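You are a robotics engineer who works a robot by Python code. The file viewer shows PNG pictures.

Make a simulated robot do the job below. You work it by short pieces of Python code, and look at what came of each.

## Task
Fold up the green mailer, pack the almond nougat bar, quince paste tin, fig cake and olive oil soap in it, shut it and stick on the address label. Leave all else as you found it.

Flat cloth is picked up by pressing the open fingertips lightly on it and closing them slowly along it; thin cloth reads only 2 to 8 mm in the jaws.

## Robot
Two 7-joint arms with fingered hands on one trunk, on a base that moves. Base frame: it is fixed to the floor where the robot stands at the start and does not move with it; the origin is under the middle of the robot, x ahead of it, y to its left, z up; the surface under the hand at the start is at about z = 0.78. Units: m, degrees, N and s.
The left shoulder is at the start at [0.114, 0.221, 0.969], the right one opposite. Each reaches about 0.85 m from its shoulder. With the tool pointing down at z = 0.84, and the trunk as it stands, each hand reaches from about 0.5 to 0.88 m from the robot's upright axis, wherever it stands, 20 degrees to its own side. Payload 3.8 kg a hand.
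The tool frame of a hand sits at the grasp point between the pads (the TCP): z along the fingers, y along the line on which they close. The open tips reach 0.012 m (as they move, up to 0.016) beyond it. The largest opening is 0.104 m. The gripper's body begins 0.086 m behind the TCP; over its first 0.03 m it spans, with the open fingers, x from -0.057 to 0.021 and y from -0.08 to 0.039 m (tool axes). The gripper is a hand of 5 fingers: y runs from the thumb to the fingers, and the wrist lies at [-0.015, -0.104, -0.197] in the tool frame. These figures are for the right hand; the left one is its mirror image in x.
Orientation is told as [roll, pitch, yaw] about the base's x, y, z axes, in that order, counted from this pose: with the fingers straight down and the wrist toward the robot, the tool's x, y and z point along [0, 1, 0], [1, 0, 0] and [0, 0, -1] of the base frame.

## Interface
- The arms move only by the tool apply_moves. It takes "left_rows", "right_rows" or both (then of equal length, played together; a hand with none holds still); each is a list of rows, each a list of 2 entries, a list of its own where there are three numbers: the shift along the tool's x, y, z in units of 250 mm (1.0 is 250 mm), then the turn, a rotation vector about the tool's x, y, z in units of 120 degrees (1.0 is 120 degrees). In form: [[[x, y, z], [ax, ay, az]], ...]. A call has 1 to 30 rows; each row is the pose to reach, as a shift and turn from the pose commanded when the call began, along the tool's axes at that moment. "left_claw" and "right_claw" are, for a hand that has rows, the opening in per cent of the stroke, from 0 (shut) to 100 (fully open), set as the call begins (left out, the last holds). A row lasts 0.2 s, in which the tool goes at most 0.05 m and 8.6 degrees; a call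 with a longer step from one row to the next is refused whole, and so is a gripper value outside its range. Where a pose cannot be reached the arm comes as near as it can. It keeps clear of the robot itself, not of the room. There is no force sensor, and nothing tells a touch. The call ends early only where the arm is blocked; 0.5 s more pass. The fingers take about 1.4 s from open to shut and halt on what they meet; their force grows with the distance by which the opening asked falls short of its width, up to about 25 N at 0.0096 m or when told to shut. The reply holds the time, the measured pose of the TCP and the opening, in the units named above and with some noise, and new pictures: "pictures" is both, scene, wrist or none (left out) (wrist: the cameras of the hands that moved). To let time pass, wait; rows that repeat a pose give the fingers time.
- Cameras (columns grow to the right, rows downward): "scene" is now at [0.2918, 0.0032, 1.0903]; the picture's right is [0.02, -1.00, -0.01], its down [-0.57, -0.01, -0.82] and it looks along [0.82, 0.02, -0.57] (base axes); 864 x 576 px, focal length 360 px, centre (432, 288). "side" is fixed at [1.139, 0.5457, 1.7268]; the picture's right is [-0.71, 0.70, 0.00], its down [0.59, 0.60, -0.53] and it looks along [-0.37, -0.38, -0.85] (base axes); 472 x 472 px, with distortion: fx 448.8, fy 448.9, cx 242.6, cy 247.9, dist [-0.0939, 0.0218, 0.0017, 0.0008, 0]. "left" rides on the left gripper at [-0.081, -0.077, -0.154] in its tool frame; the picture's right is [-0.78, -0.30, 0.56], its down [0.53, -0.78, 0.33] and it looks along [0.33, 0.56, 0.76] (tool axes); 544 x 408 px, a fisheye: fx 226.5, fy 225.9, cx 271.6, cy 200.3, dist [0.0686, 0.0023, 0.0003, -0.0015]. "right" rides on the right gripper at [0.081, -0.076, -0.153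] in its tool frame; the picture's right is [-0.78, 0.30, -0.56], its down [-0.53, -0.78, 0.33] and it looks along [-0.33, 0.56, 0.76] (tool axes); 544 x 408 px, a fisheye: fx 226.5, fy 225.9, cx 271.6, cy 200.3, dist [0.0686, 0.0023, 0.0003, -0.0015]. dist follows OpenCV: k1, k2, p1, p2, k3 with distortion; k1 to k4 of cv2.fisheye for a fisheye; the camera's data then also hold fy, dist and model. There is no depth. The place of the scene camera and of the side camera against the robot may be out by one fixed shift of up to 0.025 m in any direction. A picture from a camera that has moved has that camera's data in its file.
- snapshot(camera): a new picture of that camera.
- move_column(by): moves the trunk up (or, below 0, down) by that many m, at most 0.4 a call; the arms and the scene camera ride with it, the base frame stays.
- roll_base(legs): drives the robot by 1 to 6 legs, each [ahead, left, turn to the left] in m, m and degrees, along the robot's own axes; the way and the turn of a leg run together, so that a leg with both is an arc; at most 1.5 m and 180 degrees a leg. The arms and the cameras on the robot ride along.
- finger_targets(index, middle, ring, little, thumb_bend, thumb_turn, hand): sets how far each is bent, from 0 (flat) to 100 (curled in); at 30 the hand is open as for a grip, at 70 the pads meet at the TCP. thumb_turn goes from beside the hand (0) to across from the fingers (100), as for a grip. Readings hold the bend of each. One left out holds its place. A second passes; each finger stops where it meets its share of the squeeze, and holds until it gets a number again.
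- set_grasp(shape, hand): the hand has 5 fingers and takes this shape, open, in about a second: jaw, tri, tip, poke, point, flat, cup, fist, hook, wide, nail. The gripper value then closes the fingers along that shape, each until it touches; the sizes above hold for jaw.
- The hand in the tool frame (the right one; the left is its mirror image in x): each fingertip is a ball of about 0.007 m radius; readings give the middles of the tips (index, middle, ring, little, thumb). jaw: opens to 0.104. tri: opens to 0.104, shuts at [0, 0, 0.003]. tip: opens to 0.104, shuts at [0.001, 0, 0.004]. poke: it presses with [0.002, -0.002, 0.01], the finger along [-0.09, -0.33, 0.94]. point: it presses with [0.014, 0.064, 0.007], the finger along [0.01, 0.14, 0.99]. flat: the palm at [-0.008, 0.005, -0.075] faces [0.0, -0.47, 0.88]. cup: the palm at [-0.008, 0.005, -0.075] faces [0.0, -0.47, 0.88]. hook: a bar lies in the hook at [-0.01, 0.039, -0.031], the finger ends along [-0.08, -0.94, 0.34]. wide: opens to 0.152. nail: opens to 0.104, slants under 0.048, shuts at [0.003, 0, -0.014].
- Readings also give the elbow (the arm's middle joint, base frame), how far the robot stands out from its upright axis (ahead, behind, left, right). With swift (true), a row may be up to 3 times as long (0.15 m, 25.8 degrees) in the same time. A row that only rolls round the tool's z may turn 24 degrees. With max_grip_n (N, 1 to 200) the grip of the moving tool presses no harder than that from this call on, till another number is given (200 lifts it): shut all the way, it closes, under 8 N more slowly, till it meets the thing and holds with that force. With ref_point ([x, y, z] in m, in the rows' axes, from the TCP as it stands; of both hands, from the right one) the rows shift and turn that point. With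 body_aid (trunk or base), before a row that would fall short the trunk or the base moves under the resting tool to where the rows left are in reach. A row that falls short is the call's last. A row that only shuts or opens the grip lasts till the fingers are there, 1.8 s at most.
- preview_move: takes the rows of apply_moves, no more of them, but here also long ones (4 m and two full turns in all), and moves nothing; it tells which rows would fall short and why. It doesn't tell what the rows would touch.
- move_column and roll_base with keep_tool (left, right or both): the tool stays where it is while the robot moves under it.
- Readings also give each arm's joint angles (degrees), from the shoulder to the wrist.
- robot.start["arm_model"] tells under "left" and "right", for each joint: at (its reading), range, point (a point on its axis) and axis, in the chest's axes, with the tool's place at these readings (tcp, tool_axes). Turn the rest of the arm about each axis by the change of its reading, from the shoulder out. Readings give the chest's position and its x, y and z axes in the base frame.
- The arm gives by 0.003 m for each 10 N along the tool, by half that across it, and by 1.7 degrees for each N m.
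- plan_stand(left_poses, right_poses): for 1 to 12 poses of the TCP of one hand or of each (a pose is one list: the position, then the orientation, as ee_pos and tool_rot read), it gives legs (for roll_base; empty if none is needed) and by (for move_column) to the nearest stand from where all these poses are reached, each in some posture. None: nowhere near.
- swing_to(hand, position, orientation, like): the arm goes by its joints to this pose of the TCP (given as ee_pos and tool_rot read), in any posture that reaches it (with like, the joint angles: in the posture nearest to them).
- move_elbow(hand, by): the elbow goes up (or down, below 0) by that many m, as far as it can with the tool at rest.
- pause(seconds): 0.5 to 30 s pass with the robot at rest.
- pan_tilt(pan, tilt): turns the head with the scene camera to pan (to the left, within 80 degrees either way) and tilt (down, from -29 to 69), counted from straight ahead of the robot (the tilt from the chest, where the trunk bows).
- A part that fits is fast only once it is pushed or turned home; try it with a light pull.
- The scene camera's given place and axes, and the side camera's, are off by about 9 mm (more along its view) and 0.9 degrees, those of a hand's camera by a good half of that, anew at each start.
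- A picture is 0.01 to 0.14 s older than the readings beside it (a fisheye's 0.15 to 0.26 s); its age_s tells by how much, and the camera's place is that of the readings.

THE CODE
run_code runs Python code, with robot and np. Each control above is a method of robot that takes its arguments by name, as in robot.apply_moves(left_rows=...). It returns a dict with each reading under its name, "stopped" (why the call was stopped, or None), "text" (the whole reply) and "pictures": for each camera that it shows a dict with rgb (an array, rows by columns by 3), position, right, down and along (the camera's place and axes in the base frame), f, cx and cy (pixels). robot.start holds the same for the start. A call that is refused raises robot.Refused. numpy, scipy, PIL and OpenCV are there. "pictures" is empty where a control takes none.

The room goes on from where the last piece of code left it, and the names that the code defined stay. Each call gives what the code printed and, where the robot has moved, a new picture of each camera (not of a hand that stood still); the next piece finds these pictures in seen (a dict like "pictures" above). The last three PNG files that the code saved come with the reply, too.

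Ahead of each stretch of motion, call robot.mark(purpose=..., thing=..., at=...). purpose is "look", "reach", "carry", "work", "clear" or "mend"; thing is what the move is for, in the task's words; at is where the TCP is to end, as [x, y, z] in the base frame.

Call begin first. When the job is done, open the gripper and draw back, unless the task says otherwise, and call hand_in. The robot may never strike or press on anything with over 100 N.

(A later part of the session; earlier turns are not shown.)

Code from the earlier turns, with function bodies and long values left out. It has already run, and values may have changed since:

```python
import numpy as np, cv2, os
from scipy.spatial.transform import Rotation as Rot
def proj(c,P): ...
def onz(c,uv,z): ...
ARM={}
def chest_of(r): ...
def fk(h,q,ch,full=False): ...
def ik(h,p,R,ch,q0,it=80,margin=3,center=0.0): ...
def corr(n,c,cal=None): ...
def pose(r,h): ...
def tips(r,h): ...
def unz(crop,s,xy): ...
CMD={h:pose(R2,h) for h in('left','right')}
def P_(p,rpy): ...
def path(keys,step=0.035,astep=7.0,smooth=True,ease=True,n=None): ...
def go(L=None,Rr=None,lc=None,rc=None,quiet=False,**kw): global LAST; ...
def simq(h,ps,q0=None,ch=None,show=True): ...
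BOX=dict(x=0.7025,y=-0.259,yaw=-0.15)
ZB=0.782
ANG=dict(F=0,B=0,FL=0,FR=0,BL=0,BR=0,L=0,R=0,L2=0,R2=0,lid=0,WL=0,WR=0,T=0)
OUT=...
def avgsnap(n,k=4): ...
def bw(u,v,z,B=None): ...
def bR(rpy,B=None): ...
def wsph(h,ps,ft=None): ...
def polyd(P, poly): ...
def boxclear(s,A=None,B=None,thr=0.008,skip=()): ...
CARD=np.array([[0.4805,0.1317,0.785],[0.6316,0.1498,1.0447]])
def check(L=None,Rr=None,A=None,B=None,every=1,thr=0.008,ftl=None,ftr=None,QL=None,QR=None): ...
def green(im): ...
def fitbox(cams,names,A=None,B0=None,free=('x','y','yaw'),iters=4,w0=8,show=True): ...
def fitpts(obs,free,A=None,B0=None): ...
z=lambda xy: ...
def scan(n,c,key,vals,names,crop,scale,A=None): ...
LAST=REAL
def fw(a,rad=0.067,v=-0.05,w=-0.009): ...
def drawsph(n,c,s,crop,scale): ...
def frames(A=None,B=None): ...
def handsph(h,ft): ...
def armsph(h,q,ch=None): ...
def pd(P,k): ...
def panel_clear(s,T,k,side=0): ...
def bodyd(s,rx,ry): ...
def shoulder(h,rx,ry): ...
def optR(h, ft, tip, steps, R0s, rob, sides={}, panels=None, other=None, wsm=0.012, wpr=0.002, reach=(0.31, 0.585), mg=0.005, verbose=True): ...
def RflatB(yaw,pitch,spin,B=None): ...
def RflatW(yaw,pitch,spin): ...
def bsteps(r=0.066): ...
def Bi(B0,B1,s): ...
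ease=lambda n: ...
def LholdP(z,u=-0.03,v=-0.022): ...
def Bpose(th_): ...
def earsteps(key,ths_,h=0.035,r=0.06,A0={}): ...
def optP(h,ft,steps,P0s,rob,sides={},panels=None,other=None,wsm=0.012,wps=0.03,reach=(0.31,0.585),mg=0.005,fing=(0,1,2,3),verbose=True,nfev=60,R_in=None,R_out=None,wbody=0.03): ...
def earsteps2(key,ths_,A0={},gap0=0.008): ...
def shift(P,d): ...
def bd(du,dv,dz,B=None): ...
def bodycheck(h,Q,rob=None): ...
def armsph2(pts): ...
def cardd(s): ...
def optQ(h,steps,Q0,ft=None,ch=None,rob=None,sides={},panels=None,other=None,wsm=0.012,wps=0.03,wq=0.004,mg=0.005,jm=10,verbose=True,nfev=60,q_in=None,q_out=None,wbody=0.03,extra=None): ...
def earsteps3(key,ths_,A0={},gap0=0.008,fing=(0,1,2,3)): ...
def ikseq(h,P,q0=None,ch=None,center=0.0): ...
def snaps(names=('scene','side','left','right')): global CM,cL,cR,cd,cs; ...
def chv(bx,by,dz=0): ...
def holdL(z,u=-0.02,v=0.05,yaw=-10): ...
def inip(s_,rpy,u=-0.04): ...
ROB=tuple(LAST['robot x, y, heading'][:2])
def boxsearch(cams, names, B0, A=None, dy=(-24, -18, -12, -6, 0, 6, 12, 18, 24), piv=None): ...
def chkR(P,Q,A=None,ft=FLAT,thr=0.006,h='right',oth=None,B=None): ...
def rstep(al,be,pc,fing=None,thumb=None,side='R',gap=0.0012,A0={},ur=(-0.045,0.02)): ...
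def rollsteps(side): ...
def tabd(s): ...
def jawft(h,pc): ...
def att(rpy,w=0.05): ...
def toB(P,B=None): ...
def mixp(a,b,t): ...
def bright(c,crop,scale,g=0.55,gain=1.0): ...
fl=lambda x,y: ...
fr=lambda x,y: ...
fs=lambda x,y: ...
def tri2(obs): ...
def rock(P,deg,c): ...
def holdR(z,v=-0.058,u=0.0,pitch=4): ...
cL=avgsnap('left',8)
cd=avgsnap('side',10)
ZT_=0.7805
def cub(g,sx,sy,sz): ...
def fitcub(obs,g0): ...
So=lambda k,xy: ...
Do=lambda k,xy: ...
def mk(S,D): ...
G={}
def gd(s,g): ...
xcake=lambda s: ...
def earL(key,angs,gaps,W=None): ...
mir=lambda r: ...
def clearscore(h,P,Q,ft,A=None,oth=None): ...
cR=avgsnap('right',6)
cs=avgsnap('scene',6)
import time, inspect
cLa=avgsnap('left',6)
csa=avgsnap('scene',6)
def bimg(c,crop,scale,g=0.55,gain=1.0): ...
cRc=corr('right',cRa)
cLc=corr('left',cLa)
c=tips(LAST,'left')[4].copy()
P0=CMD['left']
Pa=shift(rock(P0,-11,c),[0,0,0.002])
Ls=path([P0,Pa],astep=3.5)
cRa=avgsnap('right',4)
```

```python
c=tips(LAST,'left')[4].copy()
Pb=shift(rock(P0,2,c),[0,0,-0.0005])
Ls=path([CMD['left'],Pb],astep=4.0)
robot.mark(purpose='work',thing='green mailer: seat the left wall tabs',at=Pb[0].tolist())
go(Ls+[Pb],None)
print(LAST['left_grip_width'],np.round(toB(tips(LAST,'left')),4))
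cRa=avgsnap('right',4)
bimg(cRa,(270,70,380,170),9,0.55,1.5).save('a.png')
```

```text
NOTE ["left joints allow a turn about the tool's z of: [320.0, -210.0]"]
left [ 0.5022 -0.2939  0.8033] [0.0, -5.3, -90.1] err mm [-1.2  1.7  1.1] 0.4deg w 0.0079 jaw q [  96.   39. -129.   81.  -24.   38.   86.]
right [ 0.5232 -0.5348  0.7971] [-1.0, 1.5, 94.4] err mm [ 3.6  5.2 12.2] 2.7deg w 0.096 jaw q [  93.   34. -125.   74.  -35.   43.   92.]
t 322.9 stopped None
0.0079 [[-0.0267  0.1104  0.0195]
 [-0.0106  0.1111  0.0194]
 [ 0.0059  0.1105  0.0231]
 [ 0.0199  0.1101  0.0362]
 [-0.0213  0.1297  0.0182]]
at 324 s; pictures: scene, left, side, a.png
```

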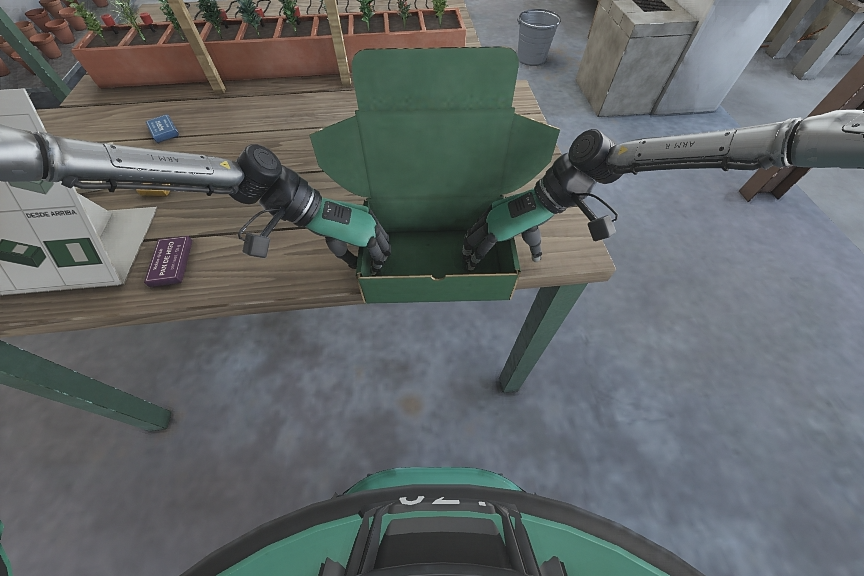

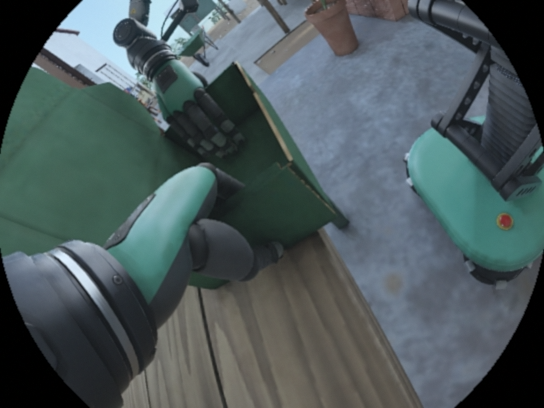

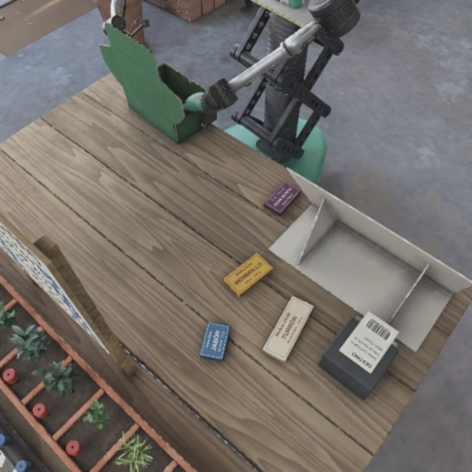

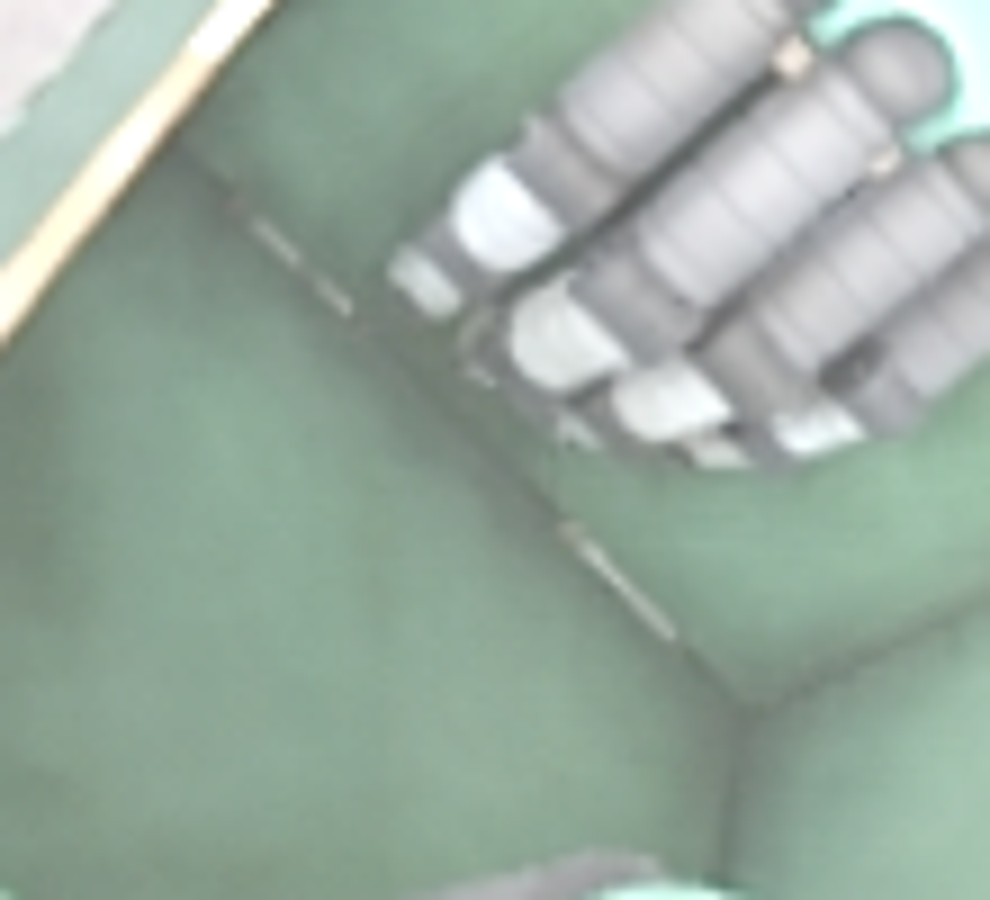

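```python
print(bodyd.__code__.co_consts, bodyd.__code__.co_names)
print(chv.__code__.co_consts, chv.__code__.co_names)
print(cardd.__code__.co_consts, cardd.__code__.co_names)
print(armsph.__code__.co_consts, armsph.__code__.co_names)
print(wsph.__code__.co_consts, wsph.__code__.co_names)
print(chv(0.0225,-0.4137,0))
print(G)
print(ARM['right'] if isinstance(ARM,dict) else ARM)
def ps_(p,rpy): return list(map(float,p))+list(map(float,rpy))
for nm,kw in [('soap R len',dict(right_poses=[ps_((0.932,0.244,0.793),(0,0,36))])),
              ('soap L len',dict(left_poses=[ps_((0.932,0.244,0.793),(0,0,36))])),
              ('soap L wid',dict(left_poses=[ps_((0.932,0.244,0.793),(0,0,-54))])),
              ('far R',dict(right_poses=[ps_((1.1,-0.2,0.793),(0,0,0))])),
              ('far R2',dict(right_poses=[ps_((1.2,-0.2,0.793),(0,0,0))])),
              ('noug R',dict(right_poses=[ps_((0.792,0.3355,0.793),(0,0,106.6))])),
              ('noug L',dict(left_poses=[ps_((0.792,0.3355,0.793),(0,0,-73.4))])),]:
    try:
        r=robot.plan_stand(**kw); print(nm, r['text'] if isinstance(r,dict) else r)
    except Exception as e: print(nm,'ERR',e)
```

```text
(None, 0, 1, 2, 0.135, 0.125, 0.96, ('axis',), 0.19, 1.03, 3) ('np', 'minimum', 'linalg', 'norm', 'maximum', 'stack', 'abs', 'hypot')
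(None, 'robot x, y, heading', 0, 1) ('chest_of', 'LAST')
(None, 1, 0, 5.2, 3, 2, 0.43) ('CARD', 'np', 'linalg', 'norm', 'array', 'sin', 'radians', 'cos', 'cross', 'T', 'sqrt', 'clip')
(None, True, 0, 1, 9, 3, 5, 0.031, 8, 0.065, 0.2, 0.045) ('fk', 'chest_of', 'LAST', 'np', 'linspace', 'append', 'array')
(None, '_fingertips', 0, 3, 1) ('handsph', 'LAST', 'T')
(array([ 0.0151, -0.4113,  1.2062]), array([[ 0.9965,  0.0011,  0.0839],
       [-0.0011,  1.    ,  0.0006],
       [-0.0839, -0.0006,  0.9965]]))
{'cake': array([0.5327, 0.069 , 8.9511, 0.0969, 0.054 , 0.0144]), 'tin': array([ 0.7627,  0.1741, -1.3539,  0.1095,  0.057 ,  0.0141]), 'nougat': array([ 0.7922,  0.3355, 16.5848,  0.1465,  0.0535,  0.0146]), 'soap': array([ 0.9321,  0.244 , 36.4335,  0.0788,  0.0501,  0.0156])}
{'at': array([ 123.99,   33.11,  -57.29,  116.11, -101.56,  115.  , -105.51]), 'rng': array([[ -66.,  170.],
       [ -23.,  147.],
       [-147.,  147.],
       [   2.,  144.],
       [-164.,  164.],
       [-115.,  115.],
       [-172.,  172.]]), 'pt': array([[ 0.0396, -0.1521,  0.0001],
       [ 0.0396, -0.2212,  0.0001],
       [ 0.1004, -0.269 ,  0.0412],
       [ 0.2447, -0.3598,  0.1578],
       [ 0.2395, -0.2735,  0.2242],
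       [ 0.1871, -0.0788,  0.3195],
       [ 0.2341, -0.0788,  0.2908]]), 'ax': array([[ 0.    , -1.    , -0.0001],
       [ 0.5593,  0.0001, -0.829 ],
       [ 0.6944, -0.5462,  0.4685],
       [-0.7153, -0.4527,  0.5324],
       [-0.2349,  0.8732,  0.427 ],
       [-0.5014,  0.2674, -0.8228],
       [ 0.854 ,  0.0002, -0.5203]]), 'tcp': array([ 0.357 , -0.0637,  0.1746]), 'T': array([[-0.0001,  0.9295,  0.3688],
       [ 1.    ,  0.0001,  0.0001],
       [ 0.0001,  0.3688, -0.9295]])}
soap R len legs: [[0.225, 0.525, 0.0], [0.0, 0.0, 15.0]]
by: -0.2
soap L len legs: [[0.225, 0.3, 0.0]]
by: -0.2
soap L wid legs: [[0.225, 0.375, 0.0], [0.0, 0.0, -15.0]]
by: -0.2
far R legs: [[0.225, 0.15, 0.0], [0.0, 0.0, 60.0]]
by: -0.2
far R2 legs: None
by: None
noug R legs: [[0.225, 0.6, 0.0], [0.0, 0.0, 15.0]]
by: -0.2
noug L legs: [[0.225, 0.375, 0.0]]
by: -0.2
at 326 s; pictures: scene, side
```

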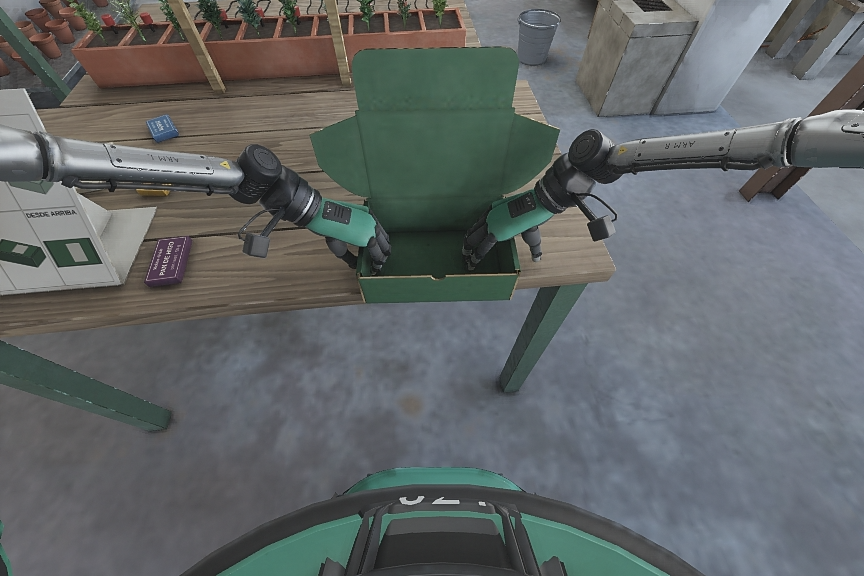

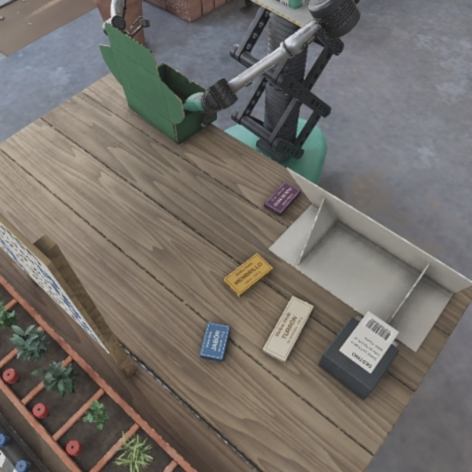

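```python
st=robot.start
print({k:st[k] for k in st if k in ('chest position','chest axes','stands out','trunk travel left (down, up)','robot x, y, heading')})
print(st.keys())
print(chest_of(st))
print(CARD)
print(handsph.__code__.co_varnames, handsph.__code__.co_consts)
s=wsph('right',pose(LAST,'right')); print(type(s), [ (type(x), getattr(x,'shape',None)) for x in s] if isinstance(s,(tuple,list)) else s.shape)
s2=armsph('right',np.array(LAST['right_joint angles'])); print(type(s2), getattr(s2,'shape',None))
print(cardd(s), tabd(s) , bodyd(s,0.0225,-0.41))
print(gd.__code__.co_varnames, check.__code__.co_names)
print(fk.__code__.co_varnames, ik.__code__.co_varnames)
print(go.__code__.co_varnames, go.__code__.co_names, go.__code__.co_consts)
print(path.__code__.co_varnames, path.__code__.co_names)
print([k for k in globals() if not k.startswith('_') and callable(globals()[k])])
```

```text
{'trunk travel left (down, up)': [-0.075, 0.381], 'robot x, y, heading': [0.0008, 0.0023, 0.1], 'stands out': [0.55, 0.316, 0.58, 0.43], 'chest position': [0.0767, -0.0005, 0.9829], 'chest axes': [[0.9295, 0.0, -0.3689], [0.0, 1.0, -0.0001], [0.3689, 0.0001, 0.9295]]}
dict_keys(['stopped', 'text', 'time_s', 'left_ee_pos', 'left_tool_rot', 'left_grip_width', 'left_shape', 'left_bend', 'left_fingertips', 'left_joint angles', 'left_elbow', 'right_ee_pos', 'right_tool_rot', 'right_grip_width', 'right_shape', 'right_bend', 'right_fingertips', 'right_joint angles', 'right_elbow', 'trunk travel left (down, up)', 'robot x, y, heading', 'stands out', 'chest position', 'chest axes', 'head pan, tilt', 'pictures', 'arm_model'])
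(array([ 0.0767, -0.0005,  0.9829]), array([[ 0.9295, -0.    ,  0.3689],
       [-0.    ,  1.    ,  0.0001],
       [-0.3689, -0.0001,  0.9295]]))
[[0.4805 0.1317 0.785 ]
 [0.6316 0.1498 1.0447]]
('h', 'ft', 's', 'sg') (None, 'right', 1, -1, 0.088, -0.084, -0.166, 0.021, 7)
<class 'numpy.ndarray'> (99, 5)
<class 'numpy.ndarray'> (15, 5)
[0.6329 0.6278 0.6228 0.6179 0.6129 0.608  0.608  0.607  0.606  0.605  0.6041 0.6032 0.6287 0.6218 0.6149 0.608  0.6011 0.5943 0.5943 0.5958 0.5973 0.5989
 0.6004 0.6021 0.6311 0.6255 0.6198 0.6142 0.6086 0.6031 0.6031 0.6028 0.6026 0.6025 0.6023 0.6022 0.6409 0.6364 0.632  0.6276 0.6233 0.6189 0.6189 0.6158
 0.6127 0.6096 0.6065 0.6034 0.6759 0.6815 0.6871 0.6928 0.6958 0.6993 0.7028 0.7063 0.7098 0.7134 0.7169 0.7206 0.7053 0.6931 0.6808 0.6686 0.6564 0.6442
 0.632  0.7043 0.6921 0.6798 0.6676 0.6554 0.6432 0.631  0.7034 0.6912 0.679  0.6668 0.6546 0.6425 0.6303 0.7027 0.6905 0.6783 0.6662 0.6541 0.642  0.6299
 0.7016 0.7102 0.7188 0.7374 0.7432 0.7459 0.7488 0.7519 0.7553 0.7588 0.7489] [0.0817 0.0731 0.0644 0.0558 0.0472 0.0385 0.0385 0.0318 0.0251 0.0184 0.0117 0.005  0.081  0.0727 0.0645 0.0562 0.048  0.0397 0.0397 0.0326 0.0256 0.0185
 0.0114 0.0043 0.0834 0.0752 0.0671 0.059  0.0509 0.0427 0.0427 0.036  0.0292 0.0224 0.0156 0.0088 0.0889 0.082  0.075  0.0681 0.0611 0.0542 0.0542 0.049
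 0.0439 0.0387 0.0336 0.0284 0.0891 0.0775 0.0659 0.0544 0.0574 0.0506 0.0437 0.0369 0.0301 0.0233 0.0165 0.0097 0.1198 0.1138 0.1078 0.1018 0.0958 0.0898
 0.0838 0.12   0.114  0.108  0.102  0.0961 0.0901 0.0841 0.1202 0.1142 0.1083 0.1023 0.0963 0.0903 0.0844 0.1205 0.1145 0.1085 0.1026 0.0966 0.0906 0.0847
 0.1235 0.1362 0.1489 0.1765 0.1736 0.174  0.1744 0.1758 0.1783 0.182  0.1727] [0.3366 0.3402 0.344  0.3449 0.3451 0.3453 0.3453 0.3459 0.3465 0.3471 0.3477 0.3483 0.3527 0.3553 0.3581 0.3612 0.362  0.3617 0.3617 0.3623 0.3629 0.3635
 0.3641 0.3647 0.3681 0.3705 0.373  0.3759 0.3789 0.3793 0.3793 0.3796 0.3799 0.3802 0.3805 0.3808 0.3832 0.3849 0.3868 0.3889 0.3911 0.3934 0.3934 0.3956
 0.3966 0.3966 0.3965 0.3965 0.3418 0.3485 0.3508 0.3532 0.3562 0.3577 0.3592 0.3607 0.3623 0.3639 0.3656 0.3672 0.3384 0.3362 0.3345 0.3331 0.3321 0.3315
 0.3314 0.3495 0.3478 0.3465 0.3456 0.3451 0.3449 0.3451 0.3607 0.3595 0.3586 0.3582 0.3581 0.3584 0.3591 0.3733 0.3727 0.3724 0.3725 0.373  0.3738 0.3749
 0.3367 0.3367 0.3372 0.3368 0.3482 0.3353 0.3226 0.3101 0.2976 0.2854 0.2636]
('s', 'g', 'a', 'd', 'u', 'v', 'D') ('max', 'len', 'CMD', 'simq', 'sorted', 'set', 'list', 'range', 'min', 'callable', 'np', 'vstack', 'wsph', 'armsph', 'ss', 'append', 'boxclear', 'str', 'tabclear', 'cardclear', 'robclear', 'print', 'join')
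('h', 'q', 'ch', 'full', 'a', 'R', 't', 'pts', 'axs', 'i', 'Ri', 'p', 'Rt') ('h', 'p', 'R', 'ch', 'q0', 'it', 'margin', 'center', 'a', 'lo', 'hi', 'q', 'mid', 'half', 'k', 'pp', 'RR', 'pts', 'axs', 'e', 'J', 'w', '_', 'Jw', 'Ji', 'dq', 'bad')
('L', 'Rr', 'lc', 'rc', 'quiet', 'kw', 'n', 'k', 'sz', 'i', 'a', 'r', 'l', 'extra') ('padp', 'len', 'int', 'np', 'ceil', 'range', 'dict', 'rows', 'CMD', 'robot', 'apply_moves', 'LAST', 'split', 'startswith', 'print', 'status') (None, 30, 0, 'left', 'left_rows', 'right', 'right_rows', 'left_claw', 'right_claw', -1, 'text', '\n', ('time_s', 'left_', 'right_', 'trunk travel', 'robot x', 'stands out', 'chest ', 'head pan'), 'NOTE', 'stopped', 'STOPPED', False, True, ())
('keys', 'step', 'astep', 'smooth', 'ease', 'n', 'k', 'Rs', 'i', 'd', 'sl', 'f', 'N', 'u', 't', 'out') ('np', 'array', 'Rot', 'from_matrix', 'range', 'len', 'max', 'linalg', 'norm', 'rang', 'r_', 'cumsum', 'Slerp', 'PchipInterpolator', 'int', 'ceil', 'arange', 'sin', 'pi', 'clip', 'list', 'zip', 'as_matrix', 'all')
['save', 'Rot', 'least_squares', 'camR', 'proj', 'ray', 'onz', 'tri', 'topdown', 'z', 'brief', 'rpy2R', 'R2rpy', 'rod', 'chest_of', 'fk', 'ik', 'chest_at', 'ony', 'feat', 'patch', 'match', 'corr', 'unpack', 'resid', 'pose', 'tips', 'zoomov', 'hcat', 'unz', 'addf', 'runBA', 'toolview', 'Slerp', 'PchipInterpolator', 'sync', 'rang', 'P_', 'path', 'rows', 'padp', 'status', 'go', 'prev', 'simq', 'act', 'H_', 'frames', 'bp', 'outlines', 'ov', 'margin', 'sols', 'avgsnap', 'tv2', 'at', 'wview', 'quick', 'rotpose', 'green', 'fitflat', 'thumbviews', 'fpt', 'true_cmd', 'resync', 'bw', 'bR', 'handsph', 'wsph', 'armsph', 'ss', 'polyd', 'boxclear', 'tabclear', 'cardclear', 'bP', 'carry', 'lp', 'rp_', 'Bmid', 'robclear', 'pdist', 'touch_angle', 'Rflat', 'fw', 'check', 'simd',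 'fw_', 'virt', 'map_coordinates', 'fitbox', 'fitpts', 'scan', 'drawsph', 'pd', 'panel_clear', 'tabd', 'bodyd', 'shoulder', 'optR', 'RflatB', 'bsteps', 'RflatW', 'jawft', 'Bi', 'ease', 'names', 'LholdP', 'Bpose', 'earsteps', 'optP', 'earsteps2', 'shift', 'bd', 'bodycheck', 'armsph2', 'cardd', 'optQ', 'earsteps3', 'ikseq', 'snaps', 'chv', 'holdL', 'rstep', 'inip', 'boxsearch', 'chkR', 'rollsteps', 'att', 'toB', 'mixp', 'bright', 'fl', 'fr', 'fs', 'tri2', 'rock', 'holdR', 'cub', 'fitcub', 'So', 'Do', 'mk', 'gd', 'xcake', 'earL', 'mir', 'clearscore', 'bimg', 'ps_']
at 326 s; pictures: none, as the robot has not moved
```

```python
def chs(bx,by,hd,dz):
    bow=np.radians(np.interp(dz,[-0.075,0,0.2,0.38],[27.9,21.65,4.82,0]))
    Rz=Rot.from_euler('z',hd,degrees=True).as_matrix(); Ry=Rot.from_euler('y',bow).as_matrix()
    p=np.array([-0.0318+0.294*np.sin(bow),0,0.7097+dz*1.018+0.294*np.cos(bow)])
    return (np.array([bx,by,0])+Rz@p, Rz@Ry)
print(chs(0,0,0,0)[0],chs(0.0225,-0.4137,0,0.2)[0])
PICKY={'nougat':G['nougat'][2]+90,'tin':G['tin'][2]+90,'cake':G['cake'][2]+90,'soap':G['soap'][2]}
def pickP(n,dz=0.0,yaw=None):
    g=G[n]; y=PICKY[n] if yaw is None else yaw
    return P_((g[0],g[1],ZT_+0.0135+dz),(0,0,y))
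def wristp(h,P): return P[0]+P[1]@np.array([-0.015 if h=='right' else 0.015,-0.104,-0.197])
def shp(h,ch): return ch[0]+ch[1]@np.array([0.0396,-0.2212 if h=='right' else 0.2212,0])
for dz in (0,0.05,0.1):
  for hd in (0,10,20,30):
    for bx in (0.16,0.2,0.23):
        row=[]
        for by in (0.05,0.12,0.19,0.26):
            ch=chs(bx,by,hd,dz); S=shp('right',ch)
            d=[np.linalg.norm(wristp('right',pickP(n))-S) for n in PICKY]
            row.append('%.2f/%.2f/%.2f'%(d[0],d[3],d[2]))
        print(dz,hd,bx,row)
qq=np.array([60,30,-60,2,0,0,0.]); r=fk('right',qq,chs(0,0,0,0),True); 
for e in (2,20,30,40,120,144):
    qq[3]=e; P=fk('right',qq,chs(0,0,0,0)); print(e,np.linalg.norm(wristp('right',P)-shp('right',chs(0,0,0,0))))
```

```text
[0.0767 0.     0.983 ] [ 0.0154 -0.4137  1.2063]
0 0 0.16 ['0.70/0.68/0.32', '0.66/0.64/0.30', '0.63/0.62/0.29', '0.60/0.60/0.30']
0 0 0.2 ['0.67/0.64/0.29', '0.62/0.61/0.26', '0.59/0.58/0.25', '0.56/0.56/0.26']
0 0 0.23 ['0.64/0.62/0.26', '0.60/0.58/0.23', '0.56/0.55/0.22', '0.53/0.53/0.23']
0 10 0.16 ['0.65/0.63/0.28', '0.62/0.60/0.26', '0.58/0.58/0.26', '0.56/0.56/0.27']
0 10 0.2 ['0.62/0.60/0.24', '0.58/0.57/0.22', '0.55/0.54/0.22', '0.52/0.52/0.23']
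0 10 0.23 ['0.60/0.57/0.22', '0.56/0.54/0.19', '0.52/0.51/0.19', '0.49/0.49/0.21']
0 20 0.16 ['0.61/0.59/0.24', '0.57/0.56/0.22', '0.54/0.54/0.23', '0.52/0.52/0.25']
0 20 0.2 ['0.58/0.56/0.20', '0.54/0.52/0.18', '0.50/0.50/0.19', '0.48/0.48/0.22']
0 20 0.23 ['0.56/0.53/0.18', '0.51/0.50/0.15', '0.48/0.47/0.16', '0.45/0.45/0.20']
0 30 0.16 ['0.57/0.55/0.20', '0.53/0.52/0.20', '0.50/0.50/0.21', '0.48/0.49/0.25']
0 30 0.2 ['0.54/0.52/0.17', '0.50/0.49/0.16', '0.47/0.46/0.18', '0.44/0.45/0.22']
0 30 0.23 ['0.51/0.49/0.14', '0.47/0.46/0.13', '0.44/0.43/0.15', '0.41/0.42/0.20']
0.05 0 0.16 ['0.71/0.69/0.34', '0.68/0.66/0.32', '0.64/0.64/0.31', '0.62/0.62/0.32']
0.05 0 0.2 ['0.68/0.66/0.31', '0.64/0.63/0.28', '0.61/0.60/0.27', '0.58/0.58/0.28']
0.05 0 0.23 ['0.66/0.63/0.28', '0.62/0.60/0.25', '0.58/0.57/0.24', '0.55/0.55/0.25']
0.05 10 0.16 ['0.67/0.65/0.30', '0.63/0.62/0.28', '0.60/0.60/0.28', '0.58/0.58/0.29']
0.05 10 0.2 ['0.64/0.62/0.26', '0.60/0.58/0.24', '0.57/0.56/0.24', '0.54/0.54/0.25']
0.05 10 0.23 ['0.62/0.59/0.24', '0.58/0.56/0.21', '0.54/0.53/0.21', '0.51/0.51/0.22']
0.05 20 0.16 ['0.63/0.61/0.26', '0.59/0.58/0.24', '0.56/0.56/0.25', '0.54/0.54/0.27']
0.05 20 0.2 ['0.60/0.58/0.22', '0.56/0.54/0.20', '0.52/0.52/0.21', '0.50/0.50/0.23']
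0.05 20 0.23 ['0.58/0.55/0.20', '0.53/0.52/0.18', '0.50/0.49/0.18', '0.47/0.47/0.21']
0.05 30 0.16 ['0.59/0.57/0.22', '0.55/0.54/0.22', '0.52/0.52/0.23', '0.50/0.51/0.26']
0.05 30 0.2 ['0.56/0.54/0.19', '0.52/0.51/0.18', '0.49/0.48/0.19', '0.46/0.47/0.23']
0.05 30 0.23 ['0.53/0.51/0.16', '0.49/0.48/0.15', '0.46/0.45/0.17', '0.43/0.44/0.21']
0.1 0 0.16 ['0.74/0.72/0.37', '0.70/0.69/0.35', '0.67/0.66/0.34', '0.64/0.64/0.35']
0.1 0 0.2 ['0.70/0.68/0.34', '0.66/0.65/0.31', '0.63/0.62/0.31', '0.61/0.61/0.31']
0.1 0 0.23 ['0.68/0.66/0.31', '0.64/0.62/0.29', '0.61/0.60/0.28', '0.58/0.58/0.29']
0.1 10 0.16 ['0.70/0.68/0.33', '0.66/0.65/0.31', '0.63/0.62/0.31', '0.60/0.61/0.32']
0.1 10 0.2 ['0.66/0.64/0.30', '0.63/0.61/0.28', '0.59/0.58/0.27', '0.57/0.57/0.28']
0.1 10 0.23 ['0.64/0.62/0.27', '0.60/0.58/0.25', '0.57/0.56/0.24', '0.54/0.54/0.26']
0.1 20 0.16 ['0.66/0.64/0.29', '0.62/0.61/0.28', '0.59/0.58/0.28', '0.56/0.57/0.30']
0.1 20 0.2 ['0.62/0.60/0.26', '0.59/0.57/0.24', '0.55/0.55/0.24', '0.53/0.53/0.26']
0.1 20 0.23 ['0.60/0.58/0.24', '0.56/0.54/0.21', '0.53/0.52/0.22', '0.50/0.50/0.24']
0.1 30 0.16 ['0.62/0.60/0.26', '0.58/0.57/0.25', '0.55/0.55/0.26', '0.53/0.54/0.28']
0.1 30 0.2 ['0.58/0.56/0.22', '0.55/0.53/0.21', '0.51/0.51/0.22', '0.49/0.50/0.25']
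0.1 30 0.23 ['0.56/0.54/0.20', '0.52/0.51/0.19', '0.49/0.48/0.20', '0.46/0.47/0.23']
2 0.6214180027842617
20 0.6213419291057897
30 0.6146959844838072
40 0.6033886915381014
120 0.36276377384573316
144 0.2503236014132759
at 326 s; pictures: none, as the robot has not moved
```

```python
snaps()
csc=corr('scene',cs)
for nm,uv in [('Lleg foot',(165,425)),('Lleg foot2',(171,413)),('Rleg foot',(508,390))]:
    print(nm,onz(csc,uv,0.0).round(3))
for z_ in (0.2,0.25,0.3):
    print(z_,[ (onz(csc,uv,z_)[:2]-np.array(ROB)).round(3).tolist() for uv in [(435,467),(380,474),(495,476),(345,492),(522,492)]])
def drawpts(c,pts,crop,scale,name,g=0.7):
    from PIL import ImageDraw
    im=bimg(c,crop,scale,g,1.0); d=ImageDraw.Draw(im)
    for P,col in pts:
        uv=np.atleast_2d(proj(c,np.array(P)))
        xy=[((u-crop[0]+0.5)*scale,(v-crop[1]+0.5)*scale) for u,v in uv]
        if len(xy)==1: x,y=xy[0]; d.ellipse([x-3,y-3,x+3,y+3],outline=col)
        else: d.line(xy,fill=col,width=1)
    im.save(name); return im
def rect(cx,cy,z,a,b,n=8):
    cs_=[(a,b),(a,-b),(-a,-b),(-a,b),(a,b)]; o=[]
    for i in range(4):
        for t in np.linspace(0,1,n): o.append((cx+cs_[i][0]*(1-t)+cs_[i+1][0]*t,cy+cs_[i][1]*(1-t)+cs_[i+1][1]*t,z))
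    return o
pl=[(rect(ROB[0],ROB[1],z,0.135,0.125),col) for z,col in [(0.3,'yellow'),(0.55,'cyan'),(0.76,'red'),(0.9,'blue')]]
drawpts(corr('side',cd),pl,(190,0,390,200),5,'a.png')
drawpts(corr('right',cR),pl,(0,0,200,280),3.5,'b.png')
drawpts(corr('left',cL),pl,(370,0,544,300),3.5,'c.png')
```

```text
Lleg foot [0.413 0.525 0.   ]
Lleg foot2 [ 0.453  0.52  -0.   ]
Rleg foot [ 0.532 -0.683  0.   ]
0.2 [[0.234, -0.0], [0.217, 0.151], [0.212, -0.165], [0.174, 0.242], [0.174, -0.233]]
0.25 [[0.229, -0.0], [0.213, 0.144], [0.207, -0.157], [0.172, 0.231], [0.171, -0.223]]
0.3 [[0.223, -0.0], [0.208, 0.138], [0.203, -0.15], [0.169, 0.22], [0.168, -0.212]]
at 329 s; pictures: a.png, b.png, c.png
```

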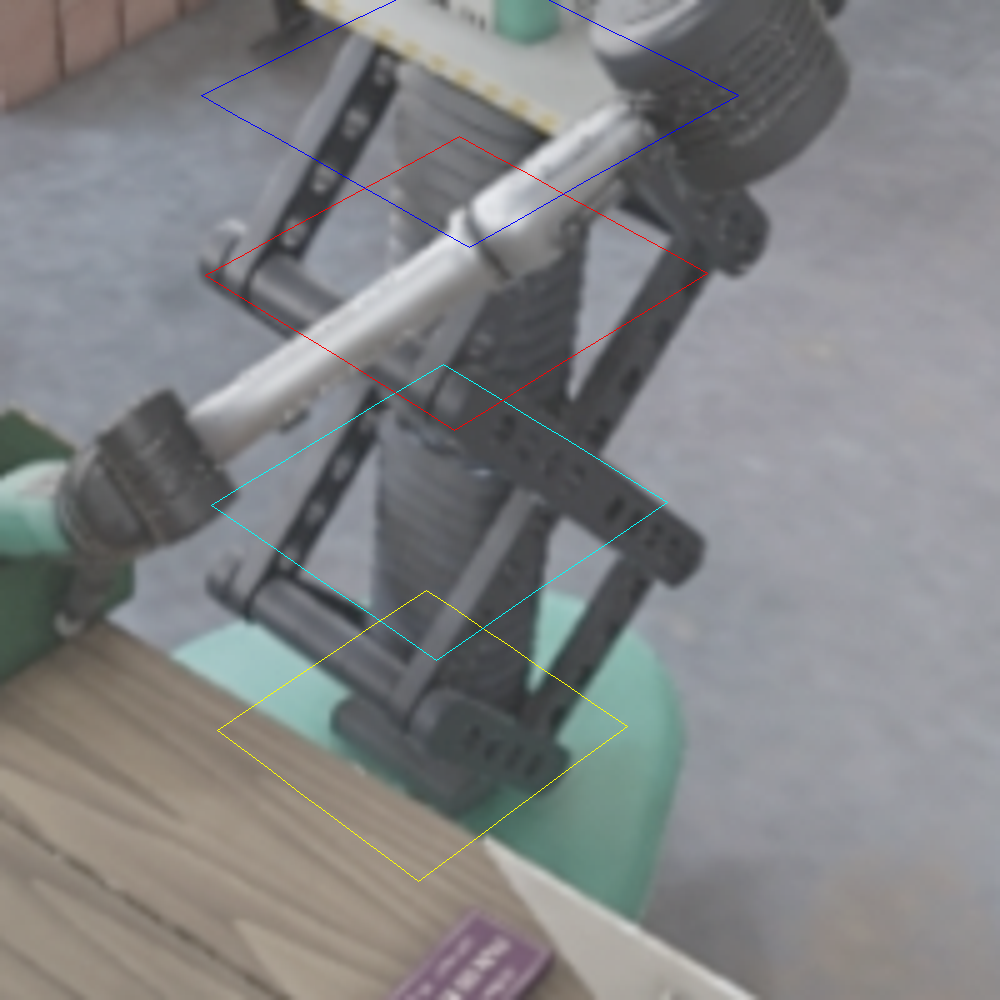

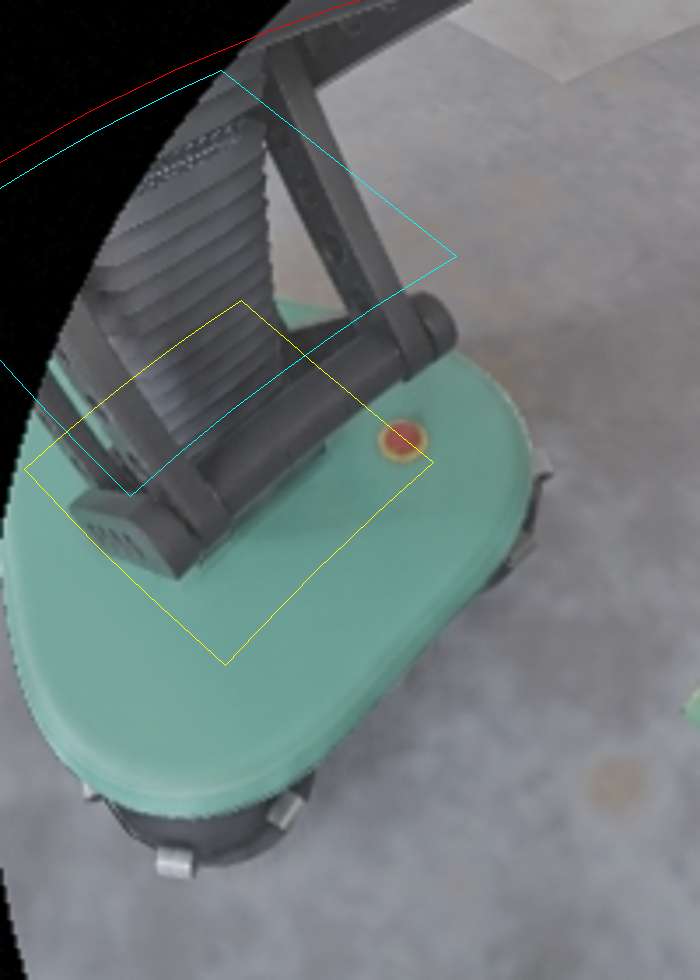

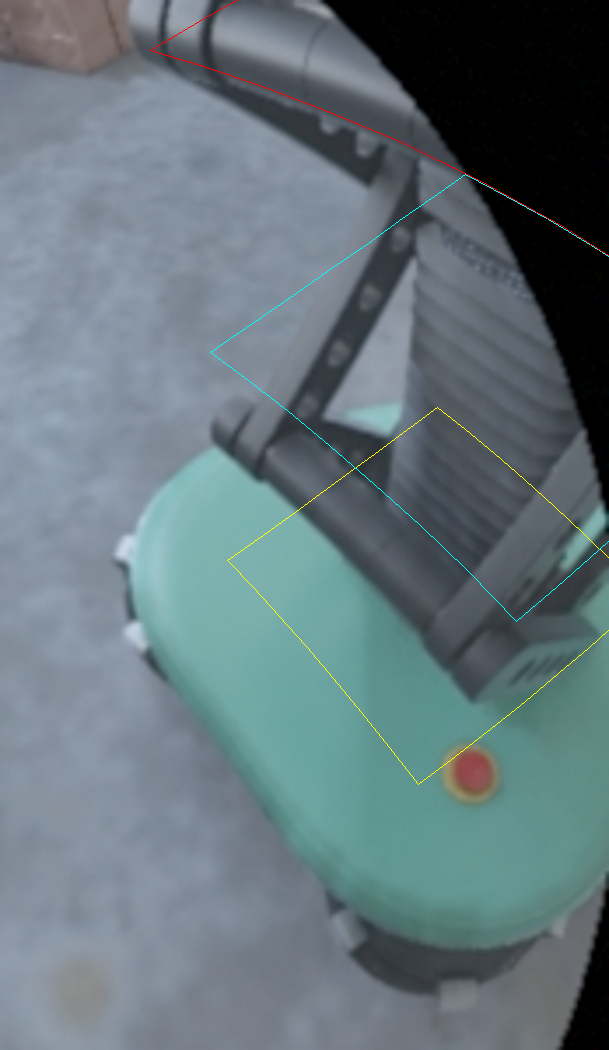

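```python
ANG.update(L=90,L2=180,R=90,R2=180,FL=90,FR=90,BL=90,BR=90)
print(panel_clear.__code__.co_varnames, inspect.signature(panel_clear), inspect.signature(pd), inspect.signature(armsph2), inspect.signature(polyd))
print(OUT.keys())
for k in ('WL','T','lid'): print(k,np.round(np.array(OUT[k]),4).tolist())
print(jawft('right',65), jawft('right',50))
print(gd(wsph('right',pickP('tin'),jawft('right',70)),G['tin']).min())
DISP=np.array([0.745,0.49,0,0.13,0.125,0.062])
```

```text
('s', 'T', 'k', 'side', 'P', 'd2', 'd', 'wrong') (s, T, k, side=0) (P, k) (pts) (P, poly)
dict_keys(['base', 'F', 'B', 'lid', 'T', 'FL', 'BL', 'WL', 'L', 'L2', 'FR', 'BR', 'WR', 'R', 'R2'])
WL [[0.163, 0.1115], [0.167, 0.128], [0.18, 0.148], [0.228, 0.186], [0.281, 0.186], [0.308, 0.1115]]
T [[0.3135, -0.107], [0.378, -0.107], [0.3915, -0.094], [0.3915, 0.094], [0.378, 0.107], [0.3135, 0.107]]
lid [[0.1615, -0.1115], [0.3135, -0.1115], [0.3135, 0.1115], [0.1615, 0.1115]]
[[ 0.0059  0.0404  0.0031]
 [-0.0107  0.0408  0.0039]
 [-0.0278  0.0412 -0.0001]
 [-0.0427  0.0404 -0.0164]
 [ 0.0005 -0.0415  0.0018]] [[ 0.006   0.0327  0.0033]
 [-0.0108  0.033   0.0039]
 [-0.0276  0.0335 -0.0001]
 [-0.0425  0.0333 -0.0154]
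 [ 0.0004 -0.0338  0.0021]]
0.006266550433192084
at 329 s; pictures: none, as the robot has not moved
```

```python
def gsph(g,n=(7,3)):
    # spheres of a good in the world
    c,s_=np.cos(np.radians(g[2])),np.sin(np.radians(g[2])); r=g[5]/2; o=[]
    for a in np.linspace(-g[3]/2+r*0.6,g[3]/2-r*0.6,n[0]):
        for b in np.linspace(-g[4]/2+r*0.6,g[4]/2-r*0.6,n[1]):
            o.append([g[0]+a*c-b*s_,g[1]+a*s_+b*c,ZT_+r,r,9])
    return np.array(o)
def held(n,Pp):
    s=gsph(G[n]); s[:,:3]=(s[:,:3]-Pp[0])@Pp[1]; return s
def toW(s,P):
    o=s.copy(); o[:,:3]=P[0]+s[:,:3]@P[1].T; return o
PAN=['F','B','lid','T','WL','WR','L','R','L2','R2']
def boxd(s,A,B,pans=PAN):
    Tf=frames(A,B); best=(9,None)
    for k in pans:
        d=np.min(panel_clear(s,Tf[k],k))
        if d<best[0]: best=(d,k)
    return best
Tf=frames(ANG,BOX); print(type(Tf), type(Tf['F']))
s=wsph('right',pose(LAST,'right'))
try: print(boxd(s,ANG,BOX))
except Exception as e:
    print('e',e); print(np.min(panel_clear(s,Tf,'R2')))
print(boxclear(s,thr=0.05))
r=simq('right',[CMD['right']],show=False); print(type(r),np.array(r).shape if not isinstance(r,tuple) else [type(x) for x in r])
r=ikseq('right',[CMD['right']]); print(type(r),np.array(r).shape if not isinstance(r,tuple) else [type(x) for x in r])
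r=ik('right',CMD['right'][0],CMD['right'][1],chest_of(LAST),np.array(LAST['right_joint angles'])); print(r)
```

```text
<class 'dict'> <class 'numpy.ndarray'>
e only integers, slices (`:`), ellipsis (`...`), numpy.newaxis (`None`) and integer or boolean arrays are valid indices
0.007659031148448207
['base:mid+ 2', 'B:lit+ 36', 'lid:palm+ 35', 'FR:thumb- 14', 'BR:palm+ 16', 'WR:palm+ 37', 'R:thumb- 6', 'R2:palm- 8']
<class 'numpy.ndarray'> (1, 7)
<class 'numpy.ndarray'> (1, 7)
(array([  93.2947,   32.1165, -126.9552,   73.1405,  -36.3385,   42.7023,   93.7111]), np.float64(1.7032343357758627e-06), np.float64(0.00022296134507551055))
at 329 s; pictures: none, as the robot has not moved
```

```python
def boxd(s,A,B,pans=PAN):
    Tf=frames(A,B); best=(9,None)
    for k in pans:
        d=np.min(panel_clear(s,Tf,k))
        if d<best[0]: best=(d,k)
    return best
def packseq(BX,order=('nougat','tin','cake','soap'),pyaw=0,picky=None):
    segs=[]; zst=ZB+0.0015
    for n in order:
        Pk=pickP(n,yaw=(picky or PICKY)[n]); hv=shift(Pk,[0,0,0.11])
        pl=(bw(0.0,0.0,0,BX)+np.array([0,0,zst-ZB+0.0135]),bR([0,0,pyaw],BX)); zst+=G[n][5]
        ov_=(bw(-0.005,0.01,0.135,BX),pl[1])
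        mid=(np.array([0.725,-0.02,0.925]) if n!='cake' else np.array([0.60,-0.08,0.925]),mixp(hv,ov_,0.5)[1])
        segs.append((n,'in',[ov_,mid,hv,Pk])); segs.append((n,'out',[Pk,hv,mid,ov_,pl])); segs.append((n,'up',[pl,ov_]))
    return segs
def evalpack(stand,BX,q0,pyaw=0,picky=None,verbose=True,order=('nougat','tin','cake','soap')):
    ch=chs(*stand); q=np.array(q0,float); left=list(order)
    for n,kind,keys in packseq(BX,order,pyaw,picky):
        Pp=path(keys); Q=simq('right',Pp,q0=q,ch=ch,show=False); q=Q[-1]
        err=max(np.linalg.norm(fk('right',qq,ch)[0]-P[0]) for qq,P in zip(Q,Pp))
        rg=ARM['right']['rng']; mg=np.minimum(Q-rg[:,0],rg[:,1]-Q).min(0)
        dc=da=db=dg=9; kb=None
        Pk=pickP(n,yaw=(picky or PICKY)[n]); hs=held(n,Pk)
        for qq,P in zip(Q,Pp):
            sh=wsph('right',P,jawft('right',100 if n=='soap' else 68)); sa=armsph('right',qq,ch)
            dc=min(dc,cardd(sh).min()); da=min(da,cardd(sa).min())
            al=np.vstack([sh,sa]+([toW(hs,P)] if kind=='out' else []))
            if kind=='out': dc=min(dc,cardd(toW(hs,P)).min())
            d,k=boxd(al,ANG,BX)
            if d<db: db,kb=d,k
            for m in left:
                if m!=n: dg=min(dg,gd(al,G[m]).min())
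        if kind=='up': left.remove(n)
        if verbose and kind!='up': print('%-6s %-3s n%2d err %.3f jm %3.0f(j%d) card h %.3f a %.3f box %.3f %s goods %.3f dq %2.0f'%(n,kind,len(Pp),err,mg.min(),mg.argmin()+1,dc,da,db,kb,dg,np.abs(np.diff(Q,axis=0)).max()),np.round(q).astype(int))
BX=dict(x=0.70,y=-0.29,yaw=5.0)
qR=np.array(LAST['right_joint angles'])
for stand in [(0.21,0.21,25,0.2),(0.21,0.21,20,0.15)]:
    print(stand)
    ch=chs(*stand)
    P0=(bw(-0.005,0.01,0.135,BX),bR([0,0,0],BX))
    q0=ik('right',P0[0],P0[1],ch,qR)[0]; print(q0.round())
    evalpack(stand,BX,q0)
```

```text
(0.21, 0.21, 25, 0.2)
[ 117.  137. -110.  105.  -99.   54.  168.]
nougat in  n26 err 0.000 jm   6(j7) card h 0.036 a 0.054 box -0.006 WL goods 0.084 dq 12 [  83   26 -112   50  -38   50   97]
nougat out n30 err 0.000 jm   5(j3) card h 0.035 a 0.070 box -0.009 WL goods 0.082 dq 13 [ 135  140 -128   91 -107   47  158]
tin    in  n20 err 0.000 jm   1(j3) card h 0.050 a 0.128 box -0.006 WL goods 0.078 dq 15 [  97   58 -130   87  -39   30  106]
tin    out n23 err 0.000 jm   1(j3) card h 0.050 a 0.128 box -0.007 WL goods 0.079 dq 15 [ 137  141 -126   93 -109   51  158]
cake   in  n20 err 0.005 jm   1(j2) card h -0.000 a 0.148 box 0.033 lid goods 0.333 dq 11 [ 108  106 -146  130  -85   38  114]
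cake   out n23 err 0.005 jm   1(j4) card h -0.000 a 0.153 box 0.013 B goods 0.336 dq  7 [ 122  134 -125   95  -99   42  162]
soap   in  n25 err 0.320 jm   1(j1) card h 0.042 a 0.198 box -0.009 WL goods 9.000 dq 12 [ 169  146 -146  124 -128   70  171]
soap   out n28 err 0.308 jm   1(j1) card h 0.043 a 0.197 box -0.009 WL goods 9.000 dq  8 [ 145  146 -120   96 -115   62  156]
(0.21, 0.21, 20, 0.15)
[ 133.  134. -106.  108. -103.   69.  169.]
nougat in  n26 err 0.000 jm   4(j7) card h 0.036 a 0.062 box -0.006 WL goods 0.084 dq 12 [  95   26 -114   59  -40   50  104]
nougat out n30 err 0.000 jm   4(j3) card h 0.035 a 0.071 box -0.009 WL goods 0.082 dq 13 [ 146  141 -124   98 -112   60  159]
tin    in  n20 err 0.000 jm   1(j3) card h 0.050 a 0.129 box -0.006 WL goods 0.078 dq 15 [ 111   56 -133   93  -43   33  114]
tin    out n23 err 0.000 jm   1(j3) card h 0.050 a 0.129 box -0.007 WL goods 0.079 dq 15 [ 148  141 -122  100 -113   64  159]
cake   in  n20 err 0.017 jm   1(j3) card h -0.000 a 0.148 box 0.033 lid goods 0.333 dq 12 [ 125  115 -146  138  -89   55  119]
cake   out n23 err 0.017 jm   1(j2) card h -0.000 a 0.153 box 0.013 B goods 0.336 dq  8 [ 148  141 -120  101 -112   65  160]
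soap   in  n25 err 0.318 jm   1(j1) card h 0.042 a 0.200 box -0.009 WL goods 9.000 dq  9 [ 169  128 -146  118 -101   64  171]
soap   out n28 err 0.305 jm   1(j1) card h 0.043 a 0.200 box -0.009 WL goods 9.000 dq 10 [ 160  146 -118  102 -120   77  156]
at 329 s; pictures: none, as the robot has not moved
```

```python
stand=(0.21,0.21,25,0.2); ch=chs(*stand)
def allsols(h,P,ch,N=80,seed=0):
    rg=ARM[h]['rng']; r_=np.random.default_rng(seed); out=[]
    for i in range(N):
        q,e1,e2=ik(h,P[0],P[1],ch,r_.uniform(rg[:,0],rg[:,1]),center=0.0)
        if e1<1e-3 and e2<0.5:
            out.append(q)
    return np.array(out)
def elbow(h,q,ch): return fk(h,q,ch,True)[2][3]
def showsols(h,P,ch,N=80,k=4):
    S=allsols(h,P,ch,N); rg=ARM[h]['rng']
    if len(S)==0: print('  none'); return S
    m=np.minimum(S-rg[:,0],rg[:,1]-S).min(1)
    for sg in (1,-1):
        idx=[i for i in np.argsort(-m) if np.sign(S[i,5])==sg][:k]
        for i in idx: print('  ',np.round(S[i]).astype(int),'m%3.0f'%m[i],'elb',elbow(h,S[i],ch).round(2))
    return S
for nm,P in [('place0',(bw(0,0,0.015,BX),bR([0,0,0],BX))),('place90',(bw(0,0,0.015,BX),bR([0,0,90],BX))),('nougat',pickP('nougat')),('tin',pickP('tin')),('cake',pickP('cake')),('cakeL',pickP('cake',yaw=9)),('soap',pickP('soap'))]:
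    print(nm); showsols('right',P,ch,60,3)
```

```text
place0
   [ 25 110 -87  91  62  13  49] m 37 elb [ 0.43 -0.24  1.27]
   [  61  112 -110   91  -10    7  108] m 35 elb [ 0.38 -0.26  1.24]
   [-12 113 -65  91  86  25  38] m 34 elb [ 0.49 -0.21  1.29]
   [-28  30  57  91  61 -61 -30] m 38 elb [ 0.3  -0.18  0.99]
   [  24  110  -86   91 -117  -14 -132] m 37 elb [ 0.43 -0.24  1.27]
   [  2  17  73  91  36 -82 -49] m 33 elb [ 0.38 -0.08  0.93]
place90
   [  0  74  -9  36 -58  91  51] m 24 elb [ 0.47 -0.22  1.11]
   [ -1  71   0  36 -66  93  52] m 22 elb [ 0.47 -0.22  1.1 ]
   [ -1  70   1  36 -68  94  52] m 21 elb [ 0.47 -0.22  1.1 ]
   [   0   74  -10   36  122  -91 -129] m 24 elb [ 0.47 -0.22  1.11]
   [  -1   72   -4   36  117  -92 -129] m 23 elb [ 0.47 -0.22  1.11]
   [  71   50  127   36  -83 -102 -161] m 11 elb [ 0.57 -0.13  1.12]
nougat
   [ 66  27 -73  50 -75  61 106] m 48 elb [0.6  0.03 1.08]
   [ 56  21 -45  50 -99  71 107] m 44 elb [0.58 0.04 1.04]
   [  81   27 -106   50  -44   51   99] m 41 elb [0.62 0.04 1.13]
   [ 65  27 -70  50 103 -62 -74] m 48 elb [0.6  0.03 1.08]
   [ 59  24 -55  50  90 -68 -73] m 47 elb [0.59 0.04 1.06]
   [ 56  22 -47  50  83 -71 -73] m 44 elb [0.58 0.04 1.04]
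tin
   [ 67  63 -88  87 -67  41 120] m 52 elb [ 0.56 -0.14  1.13]
   [  25   46  -24   87 -101   67  124] m 48 elb [ 0.51 -0.12  1.01]
   [  25   47  -26   87 -100   66  124] m 48 elb [ 0.51 -0.12  1.02]
   [ 35  56 -44  87  91 -56 -55] m 57 elb [ 0.53 -0.14  1.06]
   [ 59  63 -78  87 108 -44 -58] m 56 elb [ 0.56 -0.14  1.12]
   [ 31  53 -37  87  88 -59 -55] m 56 elb [ 0.52 -0.13  1.04]
cake
   [ -37   31   21  130 -108   79  109] m 14 elb [ 0.27 -0.18  1.  ]
   [ -39   36   21  130 -106   75  110] m 14 elb [ 0.28 -0.2   1.02]
   [ -44   45   20  130 -101   66  112] m 14 elb [ 0.31 -0.23  1.05]
   [-42  42  20 130  77 -69 -68] m 14 elb [ 0.3  -0.22  1.04]
   [-33  22  23 130  67 -88 -75] m 14 elb [ 0.25 -0.14  0.98]
   [ -33  119  -23  130 -157  -11 -154] m  7 elb [ 0.54 -0.17  1.29]
cakeL
  none
soap
   [  46   13   -6   52 -156   57  162] m  8 elb [0.55 0.05 1.01]
   [ 61 -16  63  52 154  56 127] m  7 elb [0.53 0.18 1.06]
   [  47   17  -15   52 -149   55  167] m  5 elb [0.56 0.04 1.01]
   [ 65  35 -72  52  67 -38   6] m 50 elb [ 0.6  -0.01  1.08]
   [ 46   8   3  52  18 -58 -22] m 31 elb [0.54 0.07 1.  ]
   [ 48  -2  23  52   3 -60 -33] m 21 elb [0.53 0.11 1.01]
at 329 s; pictures: none, as the robot has not moved
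```

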